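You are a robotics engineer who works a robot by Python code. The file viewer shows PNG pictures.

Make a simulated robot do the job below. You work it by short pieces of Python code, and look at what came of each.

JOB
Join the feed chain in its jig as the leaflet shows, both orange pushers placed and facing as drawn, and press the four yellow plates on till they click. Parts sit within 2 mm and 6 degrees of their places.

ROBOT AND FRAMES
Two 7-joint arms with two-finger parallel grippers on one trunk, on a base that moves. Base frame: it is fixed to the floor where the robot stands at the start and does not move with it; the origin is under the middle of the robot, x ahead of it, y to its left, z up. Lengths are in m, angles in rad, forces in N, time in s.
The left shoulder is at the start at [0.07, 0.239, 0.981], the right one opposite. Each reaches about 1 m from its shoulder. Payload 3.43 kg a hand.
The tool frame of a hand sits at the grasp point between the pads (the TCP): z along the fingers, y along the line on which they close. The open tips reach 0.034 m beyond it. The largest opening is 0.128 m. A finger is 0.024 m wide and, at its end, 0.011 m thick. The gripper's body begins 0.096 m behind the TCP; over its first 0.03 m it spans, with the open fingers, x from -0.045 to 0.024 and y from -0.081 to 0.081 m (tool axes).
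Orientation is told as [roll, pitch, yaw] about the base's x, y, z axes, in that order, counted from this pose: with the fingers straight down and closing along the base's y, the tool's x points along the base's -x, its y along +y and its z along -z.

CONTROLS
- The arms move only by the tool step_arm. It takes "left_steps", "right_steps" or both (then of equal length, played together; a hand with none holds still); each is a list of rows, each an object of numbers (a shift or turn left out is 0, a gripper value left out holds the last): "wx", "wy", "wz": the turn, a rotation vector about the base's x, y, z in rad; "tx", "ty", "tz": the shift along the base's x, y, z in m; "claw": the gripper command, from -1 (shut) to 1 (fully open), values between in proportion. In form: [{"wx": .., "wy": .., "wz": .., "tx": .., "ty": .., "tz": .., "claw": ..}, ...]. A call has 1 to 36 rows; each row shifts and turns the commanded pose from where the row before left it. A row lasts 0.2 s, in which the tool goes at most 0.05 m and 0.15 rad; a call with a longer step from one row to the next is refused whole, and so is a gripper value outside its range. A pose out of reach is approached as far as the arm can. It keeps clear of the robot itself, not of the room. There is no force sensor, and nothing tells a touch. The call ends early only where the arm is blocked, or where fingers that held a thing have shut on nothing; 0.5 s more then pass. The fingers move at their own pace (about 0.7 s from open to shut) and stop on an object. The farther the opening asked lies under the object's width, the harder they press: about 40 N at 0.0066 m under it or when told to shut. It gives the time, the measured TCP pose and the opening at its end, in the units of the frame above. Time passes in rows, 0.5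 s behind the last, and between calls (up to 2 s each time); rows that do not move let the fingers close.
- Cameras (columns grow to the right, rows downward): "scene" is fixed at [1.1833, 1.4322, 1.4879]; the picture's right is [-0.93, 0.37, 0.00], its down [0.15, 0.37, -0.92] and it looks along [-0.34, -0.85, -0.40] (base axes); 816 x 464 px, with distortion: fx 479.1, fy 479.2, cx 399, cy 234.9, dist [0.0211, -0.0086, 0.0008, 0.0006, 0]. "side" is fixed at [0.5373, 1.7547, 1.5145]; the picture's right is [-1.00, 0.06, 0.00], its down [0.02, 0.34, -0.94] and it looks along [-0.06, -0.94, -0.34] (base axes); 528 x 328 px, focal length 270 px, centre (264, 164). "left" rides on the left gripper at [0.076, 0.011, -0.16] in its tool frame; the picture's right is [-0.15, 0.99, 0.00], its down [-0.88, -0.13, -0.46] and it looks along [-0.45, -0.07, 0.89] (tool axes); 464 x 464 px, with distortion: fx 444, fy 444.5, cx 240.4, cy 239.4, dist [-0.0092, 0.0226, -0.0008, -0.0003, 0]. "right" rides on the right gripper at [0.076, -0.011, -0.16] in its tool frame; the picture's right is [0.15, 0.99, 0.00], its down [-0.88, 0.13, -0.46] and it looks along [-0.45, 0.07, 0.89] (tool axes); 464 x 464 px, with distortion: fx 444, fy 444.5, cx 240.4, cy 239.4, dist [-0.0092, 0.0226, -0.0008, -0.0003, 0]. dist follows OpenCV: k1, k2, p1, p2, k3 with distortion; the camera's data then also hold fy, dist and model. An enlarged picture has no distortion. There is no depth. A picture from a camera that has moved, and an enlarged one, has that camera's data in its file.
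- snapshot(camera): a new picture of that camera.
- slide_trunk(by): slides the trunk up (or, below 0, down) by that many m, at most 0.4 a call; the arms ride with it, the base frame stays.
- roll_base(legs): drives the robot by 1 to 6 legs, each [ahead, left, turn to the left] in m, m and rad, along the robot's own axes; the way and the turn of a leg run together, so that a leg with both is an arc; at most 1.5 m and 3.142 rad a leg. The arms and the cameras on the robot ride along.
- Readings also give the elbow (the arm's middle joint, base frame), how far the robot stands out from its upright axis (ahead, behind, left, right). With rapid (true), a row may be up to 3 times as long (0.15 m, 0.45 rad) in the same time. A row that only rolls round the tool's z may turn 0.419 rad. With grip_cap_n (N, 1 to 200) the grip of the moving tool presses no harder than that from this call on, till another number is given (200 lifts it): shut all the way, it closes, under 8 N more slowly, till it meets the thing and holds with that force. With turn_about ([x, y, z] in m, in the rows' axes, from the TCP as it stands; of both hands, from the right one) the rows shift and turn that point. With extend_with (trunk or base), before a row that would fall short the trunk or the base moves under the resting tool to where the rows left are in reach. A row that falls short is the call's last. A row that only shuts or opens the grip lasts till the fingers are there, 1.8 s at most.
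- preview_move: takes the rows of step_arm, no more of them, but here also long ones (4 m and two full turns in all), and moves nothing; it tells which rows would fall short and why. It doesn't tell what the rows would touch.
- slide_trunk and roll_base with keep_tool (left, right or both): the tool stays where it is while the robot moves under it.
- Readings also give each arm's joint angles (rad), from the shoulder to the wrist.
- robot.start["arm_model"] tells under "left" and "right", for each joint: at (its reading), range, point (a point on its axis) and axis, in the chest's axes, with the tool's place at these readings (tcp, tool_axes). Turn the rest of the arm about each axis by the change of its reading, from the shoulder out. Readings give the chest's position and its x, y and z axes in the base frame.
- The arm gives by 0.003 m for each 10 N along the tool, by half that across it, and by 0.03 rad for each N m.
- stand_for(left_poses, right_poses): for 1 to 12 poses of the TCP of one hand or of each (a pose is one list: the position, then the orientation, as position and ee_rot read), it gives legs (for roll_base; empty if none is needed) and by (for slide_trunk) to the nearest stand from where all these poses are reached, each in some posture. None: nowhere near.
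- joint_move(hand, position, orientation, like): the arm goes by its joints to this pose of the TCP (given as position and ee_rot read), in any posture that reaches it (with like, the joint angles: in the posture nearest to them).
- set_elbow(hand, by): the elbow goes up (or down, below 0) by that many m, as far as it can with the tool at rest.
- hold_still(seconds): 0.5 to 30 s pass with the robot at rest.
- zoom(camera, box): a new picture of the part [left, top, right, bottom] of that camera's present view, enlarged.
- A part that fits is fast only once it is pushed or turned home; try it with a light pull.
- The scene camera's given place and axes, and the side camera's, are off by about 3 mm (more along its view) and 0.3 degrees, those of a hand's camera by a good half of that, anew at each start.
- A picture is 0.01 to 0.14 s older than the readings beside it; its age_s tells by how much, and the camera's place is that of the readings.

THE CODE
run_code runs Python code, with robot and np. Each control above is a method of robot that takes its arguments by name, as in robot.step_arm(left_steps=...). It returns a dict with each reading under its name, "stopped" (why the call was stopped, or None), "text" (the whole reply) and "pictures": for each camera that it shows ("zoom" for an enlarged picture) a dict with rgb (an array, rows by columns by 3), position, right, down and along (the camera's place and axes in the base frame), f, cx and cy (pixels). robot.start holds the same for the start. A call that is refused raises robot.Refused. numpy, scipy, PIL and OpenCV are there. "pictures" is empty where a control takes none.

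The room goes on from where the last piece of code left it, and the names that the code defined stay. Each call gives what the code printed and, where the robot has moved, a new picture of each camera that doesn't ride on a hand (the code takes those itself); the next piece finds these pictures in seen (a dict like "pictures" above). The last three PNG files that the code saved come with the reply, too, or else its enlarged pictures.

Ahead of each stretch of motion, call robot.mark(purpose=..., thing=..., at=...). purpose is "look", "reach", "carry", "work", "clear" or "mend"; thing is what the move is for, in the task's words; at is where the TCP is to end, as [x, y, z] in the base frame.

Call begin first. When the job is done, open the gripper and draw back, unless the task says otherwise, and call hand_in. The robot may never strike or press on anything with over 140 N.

Request:
begin()

```text
The code runs in /workdir/runs/start0.
t: 0.0
left_position: [0.5802, 0.4152, 1.1311]
left_ee_rot: [-0.001, 0.002, 0.001]
left_opening: 0.1281
left_joint angles: [2.405, 0.787, -1.904, 1.243, 2.035, -2.012, 0.464]
left_elbow: [0.294, 0.5214, 1.2133]
right_position: [0.5184, -0.0624, 1.0985]
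right_ee_rot: [-0.002, 0.003, 0.001]
right_opening: 0.1281
right_joint angles: [2.049, 0.342, -1.262, 1.553, -1.082, 2.009, -1.747]
right_elbow: [0.4331, -0.3533, 1.1808]
trunk travel left (down, up): [-0.461, 0.479]
robot x, y, heading: [0.0009, 0.0002, -0.003]
stands out: [0.637, 0.299, 0.601, 0.431]
chest position: [0.0041, 0.0008, 0.9813]
chest axes: [[1.0, 0.0, -0.004], [0.0, 1.0, -0.0011], [0.004, 0.0011, 1.0]]
at 0 s; pictures: scene, side
```

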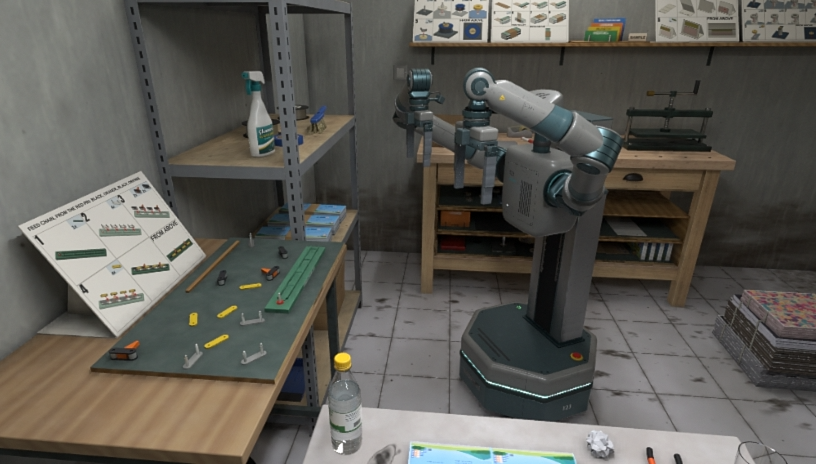

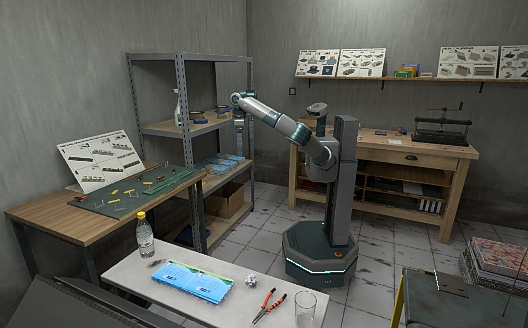

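```python
from PIL import Image
import cv2, json
print(robot.start.keys())
print(robot.start['text'])
print(robot.start['arm_model'])
def save(p,name):
    Image.fromarray(np.asarray(p['rgb']).astype(np.uint8)).save(name)
z1=robot.zoom(camera='scene',box=[10,160,215,345])['pictures']['zoom']; save(z1,'a.png')
print({k:v for k,v in z1.items() if k!='rgb'}, z1['rgb'].shape)
z2=robot.zoom(camera='scene',box=[90,220,350,390])['pictures']['zoom']; save(z2,'b.png')
```

```text
dict_keys(['stopped', 'text', 't', 'left_position', 'left_ee_rot', 'left_opening', 'left_joint angles', 'left_elbow', 'right_position', 'right_ee_rot', 'right_opening', 'right_joint angles', 'right_elbow', 'trunk travel left (down, up)', 'robot x, y, heading', 'stands out', 'chest position', 'chest axes', 'pictures', 'arm_model'])
t: 0.0
left_position: [0.5802, 0.4152, 1.1311]
left_ee_rot: [-0.001, 0.002, 0.001]
left_opening: 0.1281
left_joint angles: [2.405, 0.787, -1.904, 1.243, 2.035, -2.012, 0.464]
left_elbow: [0.294, 0.5214, 1.2133]
right_position: [0.5184, -0.0624, 1.0985]
right_ee_rot: [-0.002, 0.003, 0.001]
right_opening: 0.1281
right_joint angles: [2.049, 0.342, -1.262, 1.553, -1.082, 2.009, -1.747]
right_elbow: [0.4331, -0.3533, 1.1808]
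trunk travel left (down, up): [-0.461, 0.479]
robot x, y, heading: [0.0009, 0.0002, -0.003]
stands out: [0.637, 0.299, 0.601, 0.431]
chest position: [0.0041, 0.0008, 0.9813]
chest axes: [[1.0, 0.0, -0.004], [0.0, 1.0, -0.0011], [0.004, 0.0011, 1.0]]
{'left': {'at': [2.40419, 0.78732, -1.90398, 1.24355, 2.03593, -2.01167, 0.46373], 'range': [[-1.15192, 2.96706], [-0.40143, 2.56563], [-2.56563, 2.56563], [0.03491, 2.51327], [-2.86234, 2.86234], [-2.00713, 2.00713], [-3.00197, 3.00197]], 'point': [[0.0661, 0.1622, 0.0008], [0.0661, 0.2383, 0.0009], [0.1268, 0.3293, 0.0684], [0.291, 0.5198, 0.2349], [0.3852, 0.5051, 0.2947], [0.5698, 0.4126, 0.3936], [0.5702, 0.4127, 0.3386]], 'axis': [[0.0, -1.0, -0.0011], [-0.7429, -0.0008, 0.6694], [-0.4724, -0.7079, -0.5251], [0.547, 0.2317, -0.8045], [-0.8063, 0.4043, -0.4318], [-0.4466, -0.8947, -0.0038], [-0.0067, -0.0009, 1.0]], 'slides': [False, False, False, False, False, False, False], 'tcp': [0.5714, 0.4128, 0.1576], 'tool_axes': [[-1.0, -0.0007, -0.0067], [-0.0007, 1.0, 0.0009], [0.0067, 0.0009, -1.0]]}, 'right': {'at': [2.04989, 0.34208, -1.26117, 1.55352, -1.0828, 2.00922, -1.74707], 'range': [[-1.15192, 2.96706], [-0.40143, 2.56563], [-2.56563, 2.56563], [0.03491, 2.51327], [-2.86234, 2.86234], [-2.00713, 2.00713], [-3.00197, 3.00197]], 'point': [[0.0661, -0.1644, 0.0004], [0.0661, -0.2405, 0.0004], [0.1733, -0.2837, 0.0565], [0.4281, -0.3552, 0.2013], [0.472, -0.2707, 0.2613], [0.5077, -0.0668, 0.359], [0.5081, -0.0668, 0.304]], 'axis': [[0.0, -1.0, -0.0011], [0.4645, 0.001, -0.8856], [0.8343, -0.336, 0.4372], [-0.5329, -0.2879, 0.7957], [0.1559, 0.8908, 0.4268], [-0.9845, 0.1755, -0.0067], [0.007, 0.0012, -1.0]], 'slides': [False, False, False, False, False, False, False], 'tcp': [0.5094, -0.0665, 0.123], 'tool_axes': [[-1.0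, 0.0001, -0.007], [0.0001, 1.0, 0.0012], [0.007, 0.0012, -1.0]]}}
{'position': array([1.1833, 1.4322, 1.4879]), 'right': array([-0.9297,  0.3683,  0.    ]), 'down': array([ 0.1464,  0.3696, -0.9176]), 'along': array([-0.338 , -0.8531, -0.3975]), 'f': 1193.2, 'cx': 1037.9, 'cy': 186.0, 'age_s': 0.039} (459, 816, 3)
at 0 s; pictures: a.png, b.png
```

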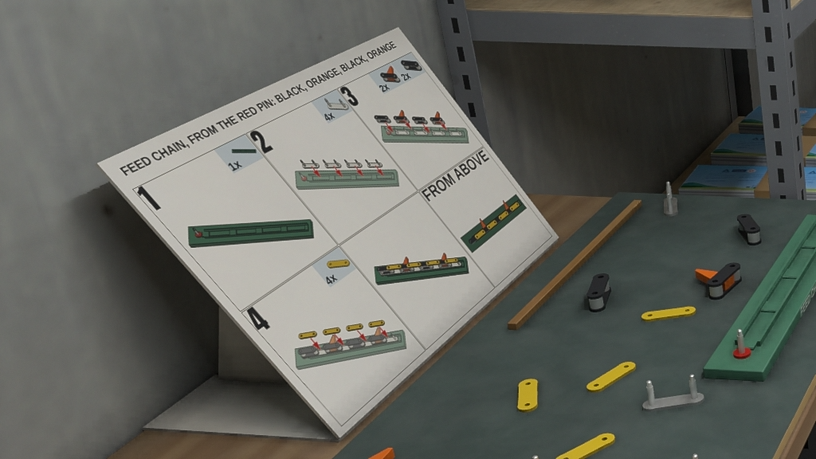

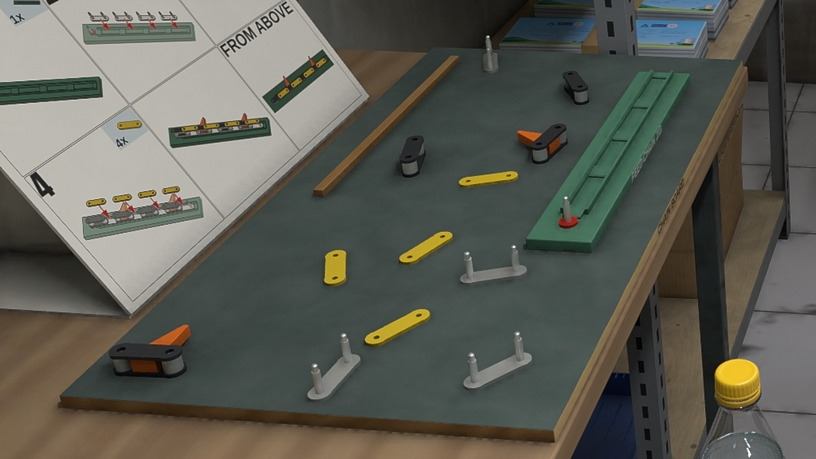

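```python
def zoom(cam,box,name=None):
    p=robot.zoom(camera=cam,box=box)['pictures']['zoom']
    if name: save(p,name)
    return p
za=zoom('scene',[95,170,205,240],'a.png')
zb=zoom('scene',[105,220,215,290],'b.png')
zc=zoom('scene',[60,250,170,320],'c.png')
```

```text
at 0 s; pictures: a.png, b.png, c.png
```

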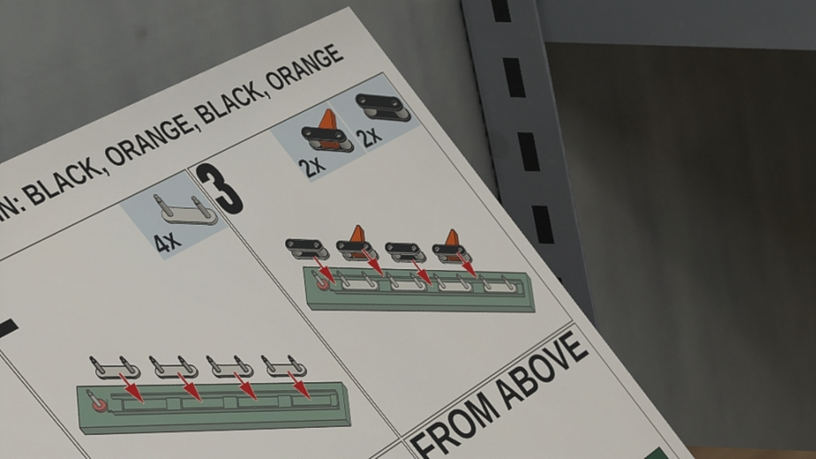

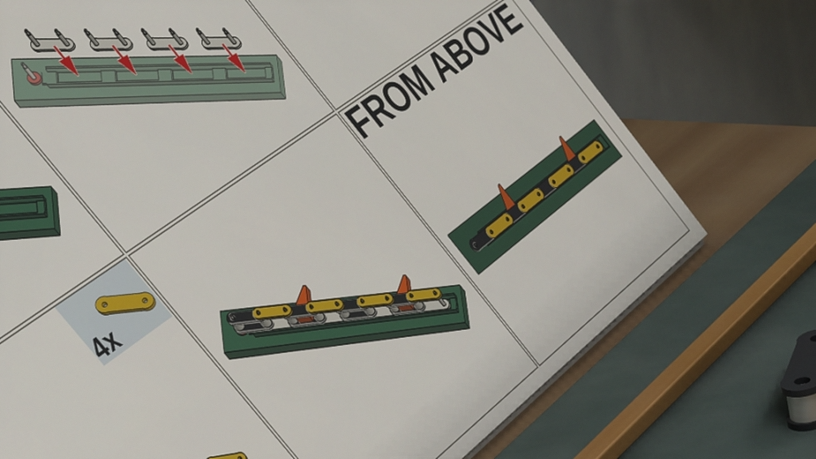

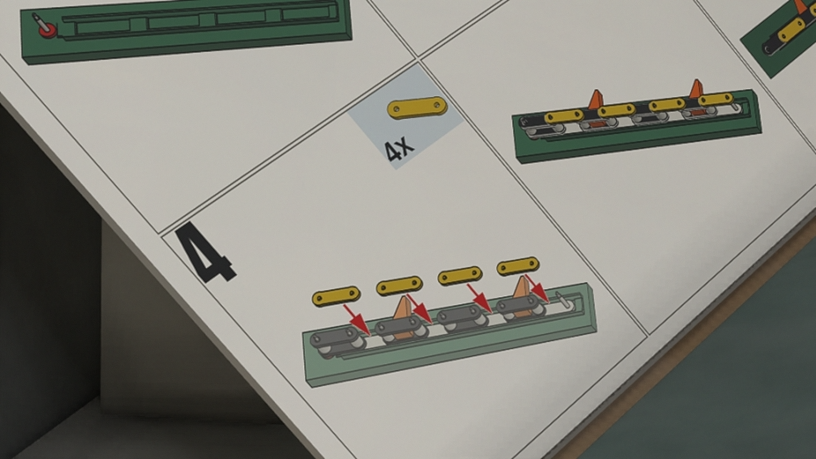

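```python
za=zoom('scene',[160,232,200,268],'a.png')
l=robot.snapshot(camera='left')['pictures']['left']; save(l,'b.png')
r=robot.snapshot(camera='right')['pictures']['right']; save(r,'c.png')
for p in (za,l,r): print({k:v for k,v in p.items() if k!='rgb'})
for k,p in robot.start['pictures'].items(): print(k,{k:v for k,v in p.items() if k!='rgb'})
```

```text
{'position': array([1.1833, 1.4322, 1.4879]), 'right': array([-0.9297,  0.3683,  0.    ]), 'down': array([ 0.1464,  0.3696, -0.9176]), 'along': array([-0.338 , -0.8531, -0.3975]), 'f': 6125.6, 'cx': 3198.9, 'cy': 38.4, 'age_s': 0.039}
{'position': array([0.5063, 0.4258, 1.2925]), 'right': array([ 0.1443,  0.9895, -0.0016]), 'down': array([ 0.8814, -0.1278,  0.4548]), 'along': array([ 0.4498, -0.067 , -0.8906]), 'f': 444.0, 'cx': 240.4, 'cy': 239.4, 'fy': 444.5, 'dist': array([-0.0092,  0.0226, -0.0008, -0.0003,  0.    ]), 'model': 'radial', 'age_s': 0.027}
{'position': array([ 0.4422, -0.0756,  1.2583]), 'right': array([-1.474e-01,  9.890e-01,  2.000e-04]), 'down': array([0.8807, 0.1312, 0.4551]), 'along': array([ 0.4501,  0.0672, -0.8904]), 'f': 444.0, 'cx': 240.4, 'cy': 239.4, 'fy': 444.5, 'dist': array([-0.0092,  0.0226, -0.0008, -0.0003,  0.    ]), 'model': 'radial', 'age_s': 0.022}
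scene {'position': array([1.1833, 1.4322, 1.4879]), 'right': array([-0.9297,  0.3683,  0.    ]), 'down': array([ 0.1464,  0.3696, -0.9176]), 'along': array([-0.338 , -0.8531, -0.3975]), 'f': 479.1, 'cx': 399.0, 'cy': 234.9, 'fy': 479.2, 'dist': array([ 0.0211, -0.0086,  0.0008,  0.0006,  0.    ]), 'model': 'radial', 'age_s': 0.039}
right {'position': array([ 0.4422, -0.0756,  1.2583]), 'right': array([-1.474e-01,  9.890e-01,  2.000e-04]), 'down': array([0.8807, 0.1312, 0.4551]), 'along': array([ 0.4501,  0.0672, -0.8904]), 'f': 444.0, 'cx': 240.4, 'cy': 239.4, 'fy': 444.5, 'dist': array([-0.0092,  0.0226, -0.0008, -0.0003,  0.    ]), 'model': 'radial', 'age_s': 0.022}
left {'position': array([0.5063, 0.4258, 1.2925]), 'right': array([ 0.1443,  0.9895, -0.0016]), 'down': array([ 0.8814, -0.1278,  0.4548]), 'along': array([ 0.4498, -0.067 , -0.8906]), 'f': 444.0, 'cx': 240.4, 'cy': 239.4, 'fy': 444.5, 'dist': array([-0.0092,  0.0226, -0.0008, -0.0003,  0.    ]), 'model': 'radial', 'age_s': 0.027}
side {'position': array([0.5373, 1.7547, 1.5145]), 'right': array([-0.9982,  0.0605,  0.    ]), 'down': array([ 0.0205,  0.3387, -0.9407]), 'along': array([-0.0569, -0.9389, -0.3394]), 'f': 270.3, 'cx': 264.0, 'cy': 164.0, 'age_s': 0.017}
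at 0 s; pictures: a.png, b.png, c.png
```

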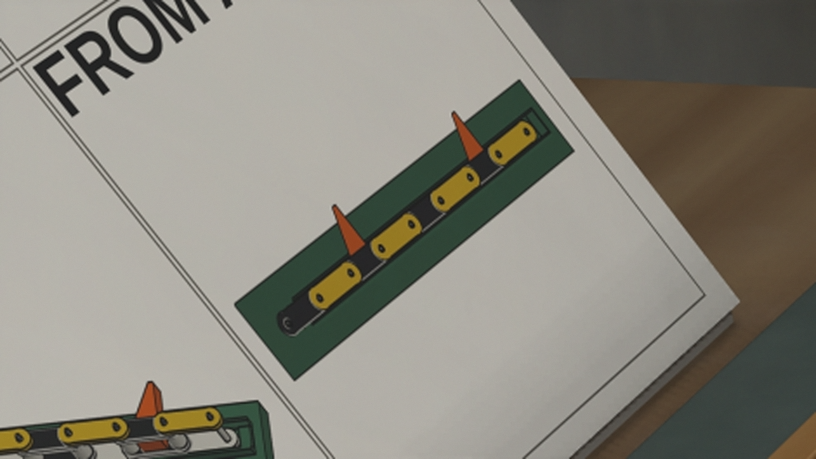

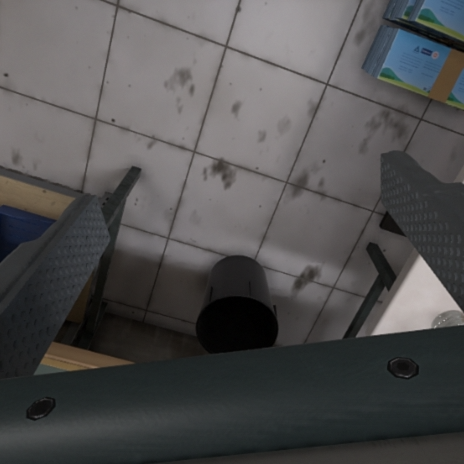

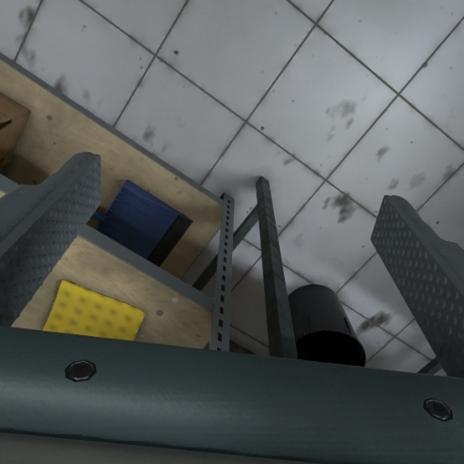

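```python
def Kof(p): return np.array([[p['f'],0,p['cx']],[0,p.get('fy',p['f']),p['cy']],[0,0,1.]])
def Rof(p): return np.array([p['right'],p['down'],p['along']],float)
def ray(p,uv):
    uv=np.array(uv,float).reshape(-1,1,2)
    d=p.get('dist'); d=np.zeros(5) if d is None else np.array(d,float)
    n=cv2.undistortPoints(uv,Kof(p),d).reshape(-1,2)
    v=np.c_[n,np.ones(len(n))]@Rof(p)
    v/=np.linalg.norm(v,axis=1)[:,None]
    return v if len(v)>1 else v[0]
def proj(p,X):
    X=np.array(X,float).reshape(-1,3)
    c=(X-np.array(p['position']))@Rof(p).T
    d=p.get('dist'); d=np.zeros(5) if d is None else np.array(d,float)
    uv=cv2.projectPoints(c,np.zeros(3),np.zeros(3),Kof(p),d)[0].reshape(-1,2)
    return uv if len(uv)>1 else uv[0]
def onz(p,uv,z):
    v=np.atleast_2d(ray(p,uv)); o=np.array(p['position'])
    r=o+v*((z-o[2])/v[:,2])[:,None]
    return r if len(r)>1 else r[0]
def tri(obs):
    A=np.zeros((3,3));b=np.zeros(3)
    for p,uv in obs:
        v=ray(p,uv);M=np.eye(3)-np.outer(v,v);A+=M;b+=M@np.array(p['position'])
    X=np.linalg.solve(A,b)
    res=[np.linalg.norm(np.cross(X-np.array(p['position']),ray(p,uv))) for p,uv in obs]
    return X,res
np.set_printoptions(precision=4,suppress=True,linewidth=150)
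s1=zoom('side',[62,155,210,225],'a.png')
s2=zoom('side',[120,158,208,212],'b.png')
s3=zoom('scene',[225,240,345,317],'c.png')
```

```text
at 0 s; pictures: a.png, b.png, c.png
```

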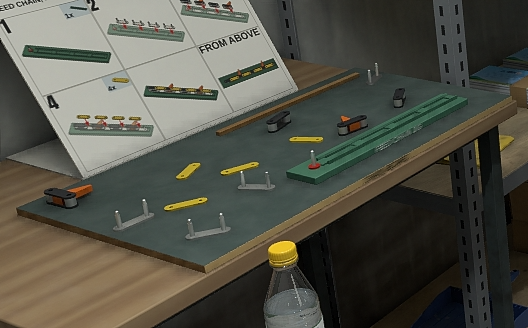

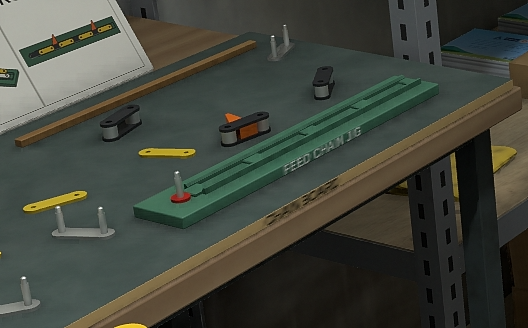

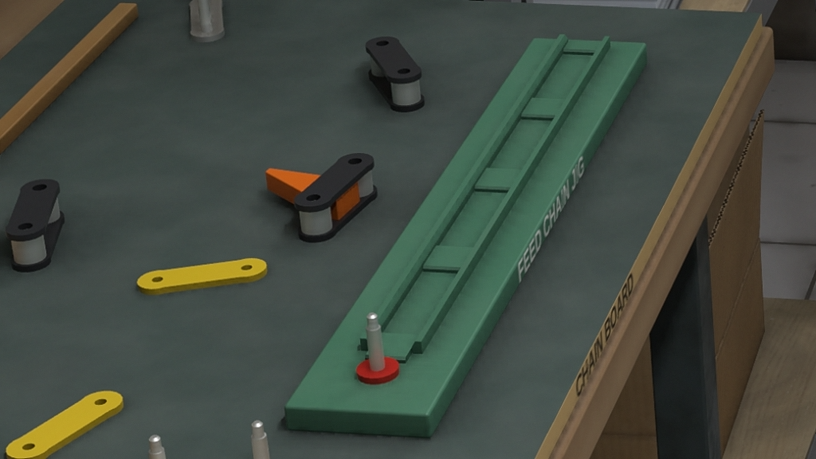

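```python
print('redpin top',tri([(s3,(373,316)),(s2,(177.5,173))]))
print('jig corner top near',tri([(s3,(432,417)),(s2,(183,218))]))
print('jig corner top near far',tri([(s3,(286,408)),(s2,(134,206))]))
print('jig corner far end',tri([(s3,(646,43)),(s2,(439,84))]))
print('board c1',tri([(z2,(554,432)),(s1,(206,265))]))
print('board c2',tri([(z2,(60,397)),(s1,(17,208))]))
print('board c3',tri([(z2,(741,61)),(s1,(511,96))]))
print('bottle cap',tri([(z2,(738,370)),(s1,(283,247))]))
sc=robot.start['pictures']['scene']; sd=robot.start['pictures']['side']
print('white table corner',tri([(sc,(323,403)),(sd,(165,239))]))
print('leaflet top l',tri([(sc,(19,223)),(sd,(55,144))]))
print('leaflet top r',tri([(sc,(141,170)),(sd,(123,129))]))
print('leaflet bot r',tri([(z1,(559,237)),(s1,(299,88))]))
print('leaflet bot l',tri([(z1,(340,438)),(s1,(82,178))]))
a=zoom('scene',[90,300,226,377],'a.png');b=zoom('scene',[170,275,306,372],'b.png');c=zoom('side',[100,40,380,310],'c.png')
```

```text
redpin top (array([1.0794, 0.3767, 0.8958]), [np.float64(0.003718187682600468), np.float64(0.0037181876826004948)])
jig corner top near (array([1.0649, 0.4185, 0.8696]), [np.float64(0.004584292877368327), np.float64(0.004584292877368331)])
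jig corner top near far (array([1.1185, 0.3879, 0.8683]), [np.float64(0.004526327735073789), np.float64(0.004526327735073743)])
jig corner far end (array([0.8992, 0.0935, 0.8666]), [np.float64(0.0042324145085460415), np.float64(0.0042324145085459825)])
board c1 (array([1.1319, 0.6418, 0.8574]), [np.float64(0.0053219524160570495), np.float64(0.005321952416057119)])
board c2 (array([1.4728, 0.4626, 0.8556]), [np.float64(0.005138006758399879), np.float64(0.00513800675839967)])
board c3 (array([0.828 , 0.0533, 0.854 ]), [np.float64(0.004436822616969675), np.float64(0.0044368226169696715)])
bottle cap (array([1.0068, 0.6961, 0.9132]), [np.float64(0.0031416479716120074), np.float64(0.0031416479716119324)])
white table corner (array([1.009 , 0.4663, 0.6123]), [np.float64(0.00872992602435574), np.float64(0.008729926024355805)])
leaflet top l (array([1.5655, 0.2996, 1.123 ]), [np.float64(0.0030690051740729966), np.float64(0.0030690051740732216)])
leaflet top r (array([ 1.3774, -0.0909,  1.1139]), [np.float64(0.0045794030238009865), np.float64(0.004579403023801197)])
leaflet bot r (array([ 1.2433, -0.0233,  0.849 ]), [np.float64(0.005900040731576292), np.float64(0.005900040731576627)])
leaflet bot l (array([1.4377, 0.3609, 0.8532]), [np.float64(0.004320885927685358), np.float64(0.004320885927685427)])
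at 0 s; pictures: a.png, b.png, c.png
```

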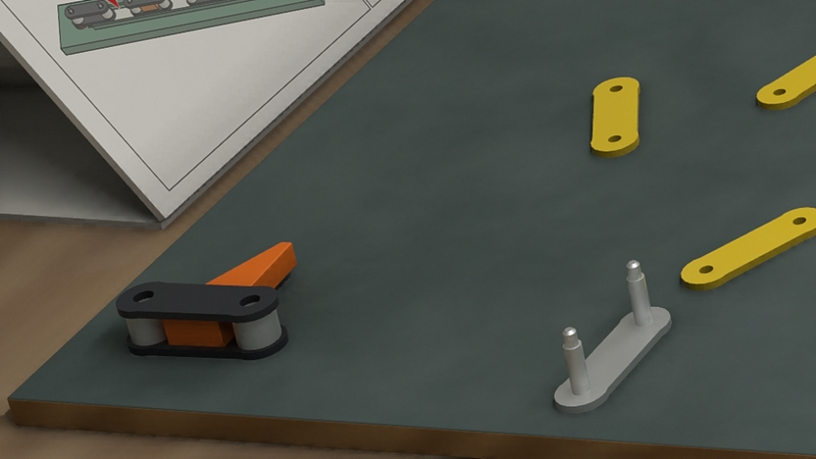

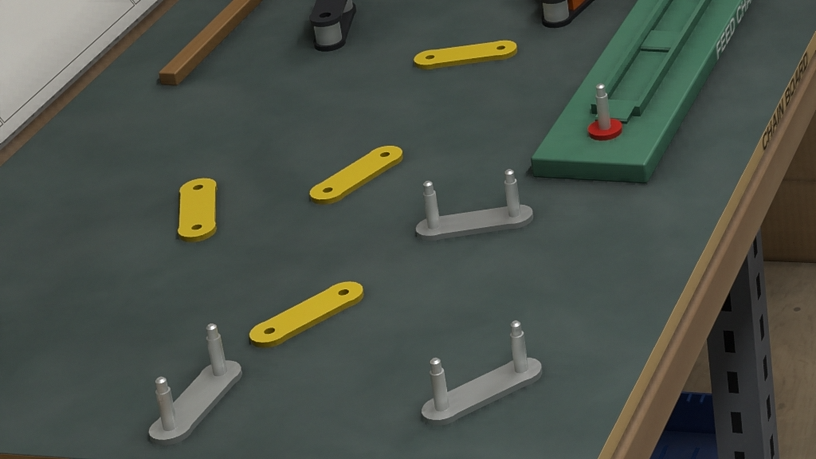

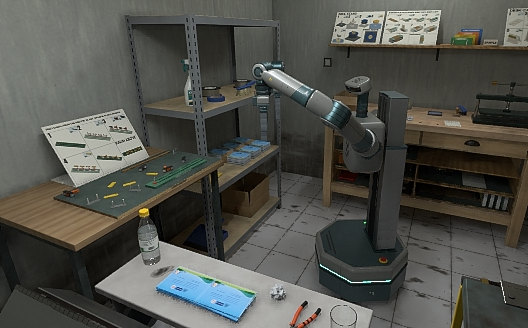

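```python
w1=zoom('side',[85,190,345,328],'a.png');w2=zoom('scene',[270,300,816,464],'b.png');w3=zoom('scene',[380,40,780,440],'c.png')
```

```text
at 0 s; pictures: a.png, b.png, c.png
```

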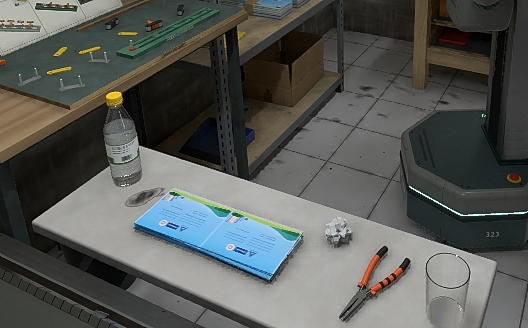

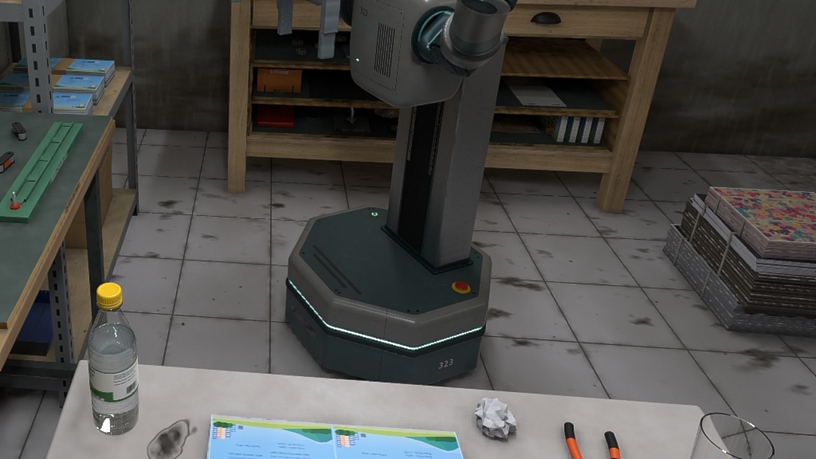

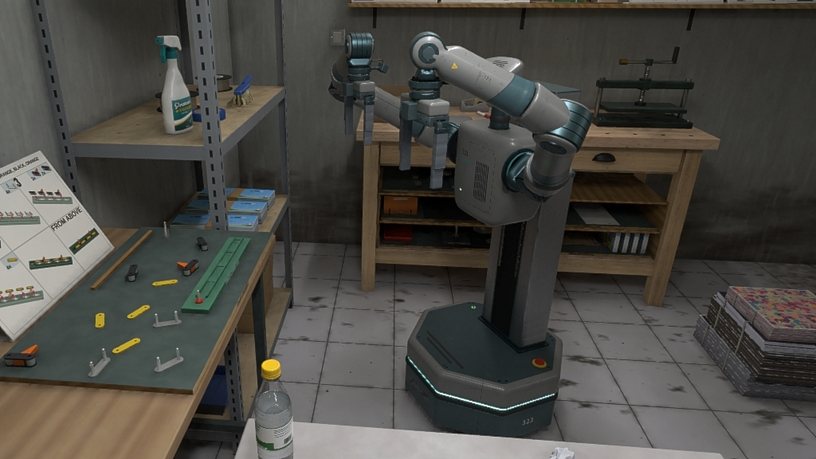

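```python
print('wt corner R',tri([(w1,(497,262)),(w2,(700,406))]))
print('paper ball',tri([(w1,(338,230)),(w2,(496,417))]))
print('book corner',tri([(w1,(173,188)),(w2,(211,415))]))
for z in (0.68,0.70,0.72):
    print(z,onz(w2,(79,360),z),onz(w2,(700,406),z),onz(w1,(497,262),z),onz(w1,(32,222),z))
print('shelf post near top', tri([(sc,(292,180)),(sd,(186,136))]))
print('shelf far post foot', onz(sd,(252,181),0), onz(w1,(340,92),0), onz(w2,(135,211),0))
print('shelf near post foot', onz(r,(228,196),0),'table leg', onz(r,(263,178),0), onz(l,(136,168),0))
print('wt foot',onz(l,(372,245),0),onz(l,(385,222),0),'bin',onz(l,(238,275),0))
ZB=0.855
parts={'P1':(z2,(493,274)),'P2':(z2,(498,370)),'P3':(z2,(335,377)),'P4':(z2,(490,62)),'Y1':(z2,(489,179)),'Y2':(z2,(426,247)),'Y3':(z2,(335,267)),'Y4':(z2,(398,327)),'B1':(z2,(576,95)),'B2':(z2,(412,165)),'O1':(z2,(549,150)),'O2':(z2,(148,370))}
th=-0.475
ex=np.array([np.cos(th),np.sin(th),0]);ey=np.array([-np.sin(th),np.cos(th),0])
for k,(p,uv) in parts.items():
    X=onz(p,uv,ZB); print(k,X,X@ex,X@ey)
for uv in [(554,432),(60,397),(741,61),(433,48)]:
    X=onz(z2,uv,ZB); print(X,X@ex,X@ey)
for uv in [(432,417),(286,408),(646,43),(533,38),(377,369)]:
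    X=onz(s3,uv,ZB+.012); print('jig',X,X@ex,X@ey)
```

```text
wt corner R (array([0.2429, 0.9825, 0.7001]), [np.float64(0.002976668181408072), np.float64(0.0029766681814079893)])
paper ball (array([0.5365, 0.9036, 0.7171]), [np.float64(0.003509856193851409), np.float64(0.0035098561938514037)])
book corner (array([0.8913, 0.7572, 0.7151]), [np.float64(0.0035952359301979005), np.float64(0.0035952359301979334)])
0.68 [1.0285 0.5566 0.68  ] [0.2225 0.9743 0.68  ] [0.234  0.9595 0.68  ] [1.1725 0.7977 0.68  ]
0.7 [1.0323 0.5783 0.7   ] [0.2462 0.9856 0.7   ] [0.2412 0.9786 0.7   ] [1.1572 0.8206 0.7   ]
0.72 [1.0361 0.6    0.72  ] [0.27   0.9969 0.72  ] [0.2485 0.9976 0.72  ] [1.142  0.8436 0.72  ]
shelf post near top (array([ 0.958 , -0.054 ,  1.0583]), [np.float64(0.014487250501020508), np.float64(0.014487250501020567)])
shelf far post foot [ 0.4944 -1.7423  0.    ] [ 0.5057 -0.886   0.    ] [ 0.5113 -0.8862  0.    ]
shelf near post foot [ 0.9379 -0.0396  0.    ] table leg [0.8659 0.0556 0.    ] [0.8744 0.0512 0.    ]
wt foot [1.2418 0.7542 0.    ] [1.1638 0.7963 0.    ] bin [1.2926 0.3008 0.    ]
P1 [1.1527 0.4208 0.855 ] 0.8326604241731913 0.9013880662952131
P2 [1.1633 0.5586 0.855 ] 0.7790332074947236 1.028783494962326
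P3 [1.2806 0.5213 0.855 ] 0.9004041336721621 1.0492575915105162
P4 [ 1.1082 -0.0408  0.855 ] 1.0041556012447819 0.47057908758170996
Y1 [1.1385 0.2476 0.855 ] 0.8992736094070244 0.7408451102548527
Y2 [1.204  0.3541 0.855 ] 0.9087611400560991 0.8655728347561386
Y3 [1.2801 0.3586 0.855 ] 0.9743448362340421 0.9043548334845579
Y4 [1.2327 0.4715 0.855 ] 0.8806583342260113 0.9830487283847689
B1 [1.0282 0.0872 0.855 ] 0.8744427225868517 0.5477673088859604
B2 [1.2075 0.1897 0.855 ] 0.9870734282724979 0.7209281805714346
O1 [1.0749 0.2081 0.855 ] 0.8607641446719162 0.6766418694655433
O2 [1.4151 0.4589 0.855 ] 1.0485815130395062 1.0552344799008773
[1.1335 0.6469 0.855 ] 0.7121414907724793 1.0936946588054062
[1.4727 0.4706 0.855 ] 1.0944245321550357 1.092045763614036
[0.8315 0.0658 0.855 ] 0.7093631079750686 0.43876701850681743
[ 1.1681 -0.1087  0.855 ] 1.088463966930134 0.4375564767065472
jig [1.0661 0.4227 0.867 ] 0.7547723581640693 0.8635022971538013
jig [1.1197 0.3943 0.867 ] 0.8154766750251017 0.862713120770874
jig [0.9018 0.1042 0.867 ] 0.7543244235545802 0.5051001961608874
jig [0.9548 0.0766 0.867 ] 0.8140341735340884 0.5047789320534454
jig [1.0809 0.3774 0.867 ] 0.7886392585707138 0.8299893812994439
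at 0 s; pictures: none, as the robot has not moved
```

```python
def W(u,v,z): return u*ex+v*ey+np.array([0,0,z])
def UV(X): 
    X=np.asarray(X); return np.stack([X@ex,X@ey,X[...,2]],-1)
def ortho(p,u0,u1,v0,v1,z,res):
    us=np.arange(u1,u0,-res);vs=np.arange(v1,v0,-res)
    U,V=np.meshgrid(us,vs,indexing='ij')
    X=U[...,None]*ex+V[...,None]*ey+np.array([0,0,z])
    c=(X-np.array(p['position']))@Rof(p).T
    x=c[...,0]/c[...,2];y=c[...,1]/c[...,2]
    d=p.get('dist')
    if d is not None:
        r2=x*x+y*y;k=1+d[0]*r2+d[1]*r2*r2
        x,y=x*k+2*d[2]*x*y+d[3]*(r2+2*x*x),y*k+d[2]*(r2+2*y*y)+2*d[3]*x*y
    return cv2.remap(np.asarray(p['rgb']).astype(np.uint8),(x*p['f']+p['cx']).astype(np.float32),(y*p.get('fy',p['f'])+p['cy']).astype(np.float32),cv2.INTER_CUBIC)
src=np.float32([[234,304],[520,80],[574,151],[295,380]]);dst=np.float32([[50,120],[950,120],[950,270],[50,270]])
H=cv2.getPerspectiveTransform(src,dst)
Image.fromarray(cv2.warpPerspective(za['rgb'].astype(np.uint8),H,(1000,330),flags=cv2.INTER_CUBIC)).save('a.png')
o1=ortho(s3,0.81,0.93,0.62,0.74,ZB+0.015,0.00025);o2=ortho(a,0.98,1.10,0.98,1.10,ZB+0.015,0.00025)
Image.fromarray(np.hstack([o1[:480,:480],o2[:480,:480]])).save('b.png')
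sh=zoom('scene',[140,120,380,270],'c.png')
```

```text
at 0 s; pictures: a.png, b.png, c.png
```

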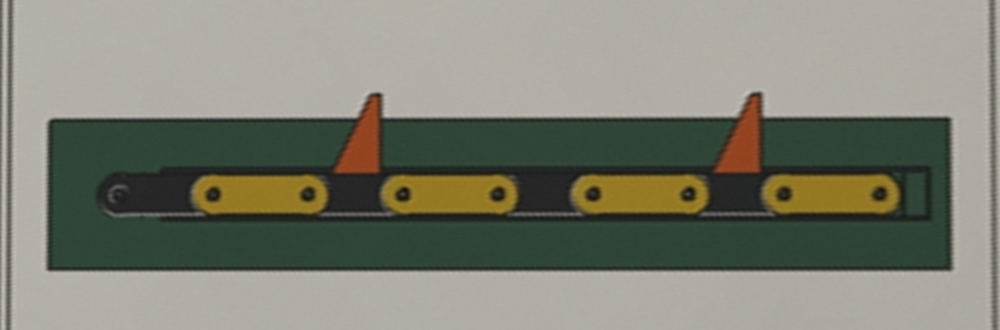

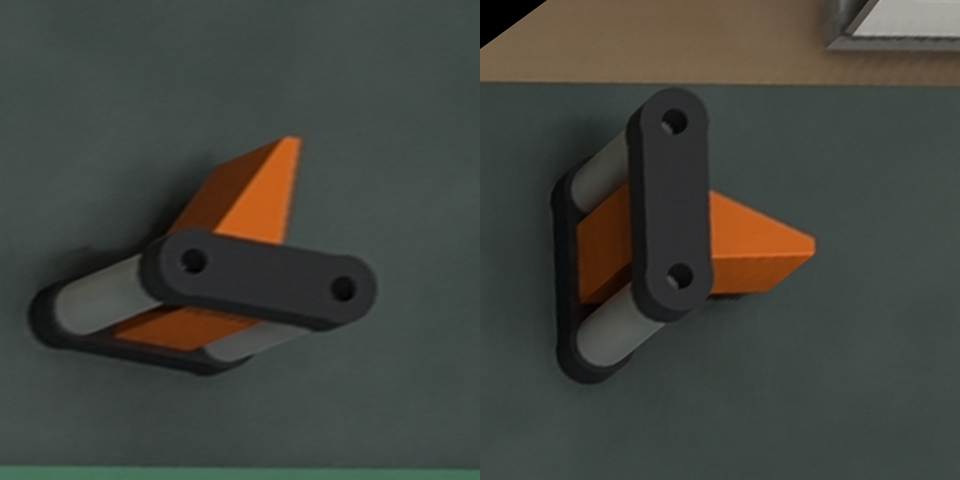

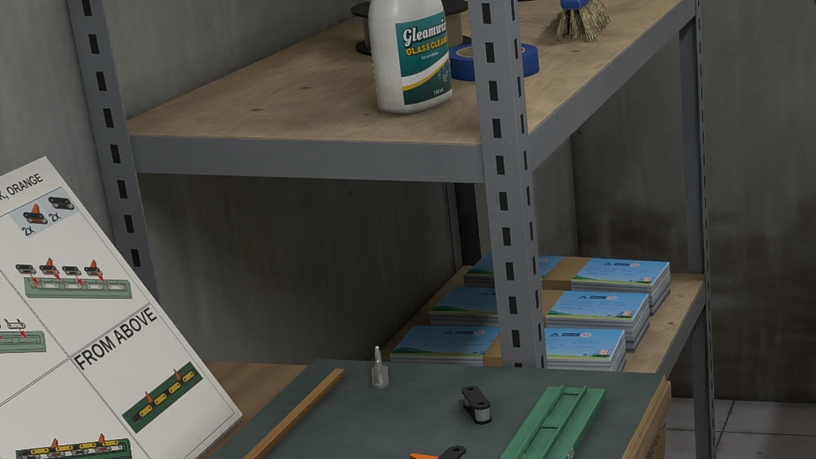

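```python
sh2=zoom('side',[120,110,230,178],'a.png')
p4a=zoom('scene',[225,222,285,256],'b.png')
p4b=zoom('side',[152,154,182,173],'c.png')
```

```text
at 0 s; pictures: a.png, b.png, c.png
```

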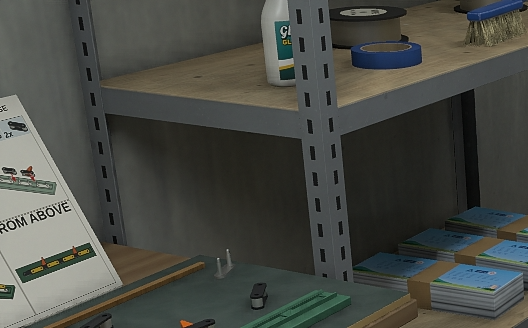

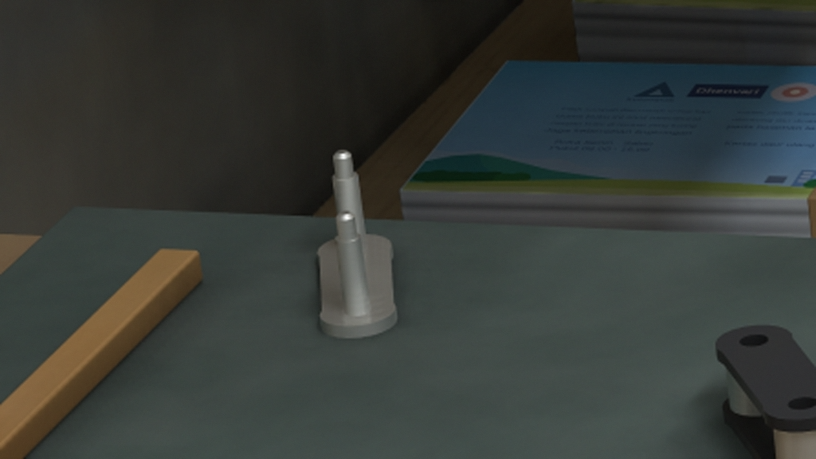

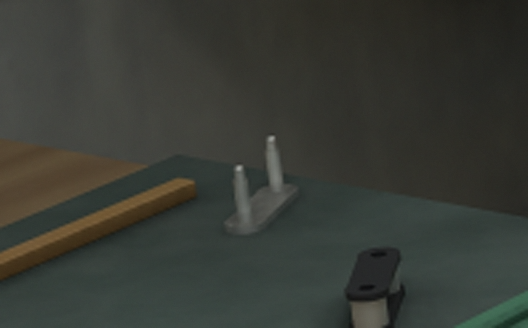

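```python
for o in [[(sh,(482,143)),(sh2,(298,111))],[(sh,(129,135)),(sh2,(101,86))],[(sh,(484,183)),(sh2,(301,138))],[(sh,(529,136)),(sh2,(338,109))],[(p4a,(343,155)),(p4b,(271,138))],[(p4a,(345,216)),(p4b,(239,168))]]:
    X,rs=tri(o);print(UV(X),rs[0])
def pr(name,p,uv1,uv2,z):
    A=UV(onz(p,uv1,z));B=UV(onz(p,uv2,z));d=A-B
    if d[1]<0:d=-d
    ang=np.degrees(np.arctan2(-d[0],d[1]))
    print(name,(A+B)/2,'len',round(np.linalg.norm(d),4),'yaw',round(ang,1));return (A+B)/2,ang
G={}
G['P1']=pr('P1',b,(428,184),(509,173),ZB+.031)
G['P2']=pr('P2',b,(435,362),(516,325),ZB+.031)
G['P3']=pr('P3',b,(161,381),(212,328),ZB+.031)
G['P4']=pr('P4',p4a,(343,156),(345,217),ZB+.031)
pr('P1 base',b,(434,225),(513,213),ZB+.003)
G['Y1']=pr('Y1',b,(430,57),(502,48),ZB+.003)
G['Y2']=pr('Y2',b,(328,190),(385,154),ZB+.003)
G['Y3']=pr('Y3',b,(198,187),(197,227),ZB+.003)
G['Y4']=pr('Y4',b,(270,330),(344,292),ZB+.003)
G['B1']=pr('B1',s3,(382,43),(404,71),ZB+.02)
G['B2']=pr('B2',s3,(40,187),(26,226),ZB+.02)
G['O1']=pr('O1',s3,(314,197),(356,160),ZB+.02)
G['O2']=pr('O2',a,(143,296),(250,299),ZB+.02)
lp=[list(W(g[0][0],g[0][1],ZB+.035))+[0,0,th+np.radians(g[1])] for k,g in G.items() if k not in('Y2',)]+[list(W(.785,.56,.9))+[0,0,th]]
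print(robot.stand_for(left_poses=lp)['text'])
```

```text
[0.893  0.4031 1.0924] 0.0029146701184788047
[1.2774 0.3906 1.0896] 0.005131952544852654
[0.896  0.3998 1.0508] 0.004562083966292471
[0.8561 0.3627 1.0899] 0.003022119850538761
[1.0132 0.446  0.8818] 0.004611312441012136
[0.999  0.4811 0.8817] 0.004432219273441623
P1 [0.8272 0.9117 0.886 ] len 0.0379 yaw -69.4
P2 [0.7745 1.0378 0.886 ] len 0.0381 yaw -41.1
P3 [0.8953 1.0572 0.886 ] len 0.0376 yaw -5.5
P4 [0.9974 0.4844 0.886 ] len 0.0372 yaw 22.2
P1 base [0.8309 0.9048 0.858 ] len 0.0375 yaw -68.1
Y1 [0.8977 0.7446 0.858 ] len 0.0388 yaw -69.2
Y2 [0.9064 0.8691 0.858 ] len 0.0383 yaw -22.4
Y3 [0.9718 0.9077 0.858 ] len 0.0382 yaw 26.3
Y4 [0.879  0.9855 0.858 ] len 0.0379 yaw -33.7
B1 [0.8727 0.5507 0.875 ] len 0.038 yaw 34.7
B2 [0.9841 0.7214 0.875 ] len 0.0378 yaw 15.2
O1 [0.8571 0.6816 0.875 ] len 0.0382 yaw -10.4
O2 [1.0452 1.0566 0.875 ] len 0.0381 yaw -86.9
legs: [[0.6, 0.3, 0.0], [0.0, 0.0, -0.524]]
by: 0.1
at 0 s; pictures: scene, side
```

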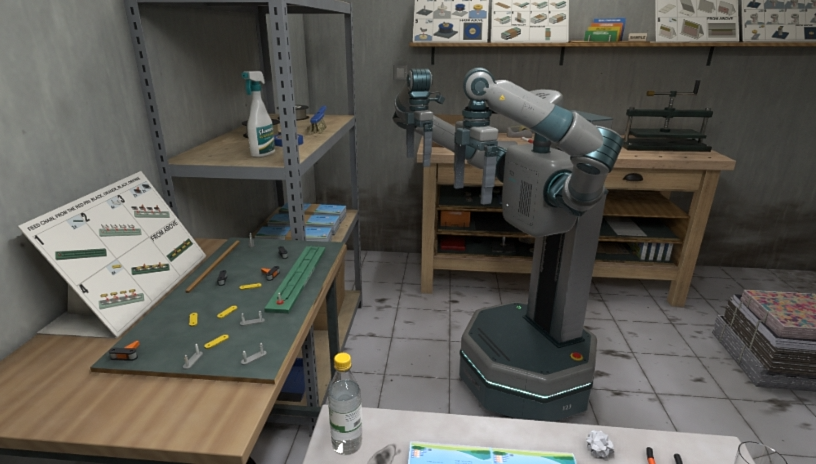

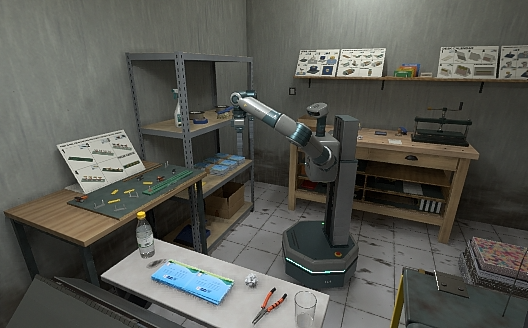

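```python
from scipy.spatial.transform import Rotation as Rot
R0=np.diag([-1.,1,-1])
def Rt(e): return Rot.from_euler('xyz',e).as_matrix()@R0
def draw(p,pts,col=(255,0,0),img=None,rad=2):
    img=np.ascontiguousarray(p['rgb']).astype(np.uint8).copy() if img is None else img
    for q in np.atleast_2d(proj(p,pts)):
        if np.all(np.abs(q)<1e4): cv2.circle(img,(int(round(q[0]*16)),int(round(q[1]*16))),int(rad*16),col,-1,cv2.LINE_AA,4)
    return img
st=robot.start
g1=zoom('scene',[385,60,515,215]);g2=zoom('side',[215,85,275,160])
for p,n in((g1,'a.png'),(g2,'b.png')):
    img=None
    for h in('left','right'):
        P=np.array(st[h+'_position']);R=Rt(st[h+'_ee_rot'])
        pts=[P+R@np.array([x,y,z]) for z in(-.096,-.15,-.2) for x in(-.045,.024) for y in(-.081,.081)]
        img=draw(p,pts,img=img,rad=1.5)
        img=draw(p,[P+R@np.array([0,0,z]) for z in (.034,0,-.05,-.1,-.15,-.2,-.25,-.3)],(0,255,0),img,1.5)
    Image.fromarray(img).resize((img.shape[1]*2,img.shape[0]*2),Image.LANCZOS).save(n)
```

```text
at 0 s; pictures: a.png, b.png
```

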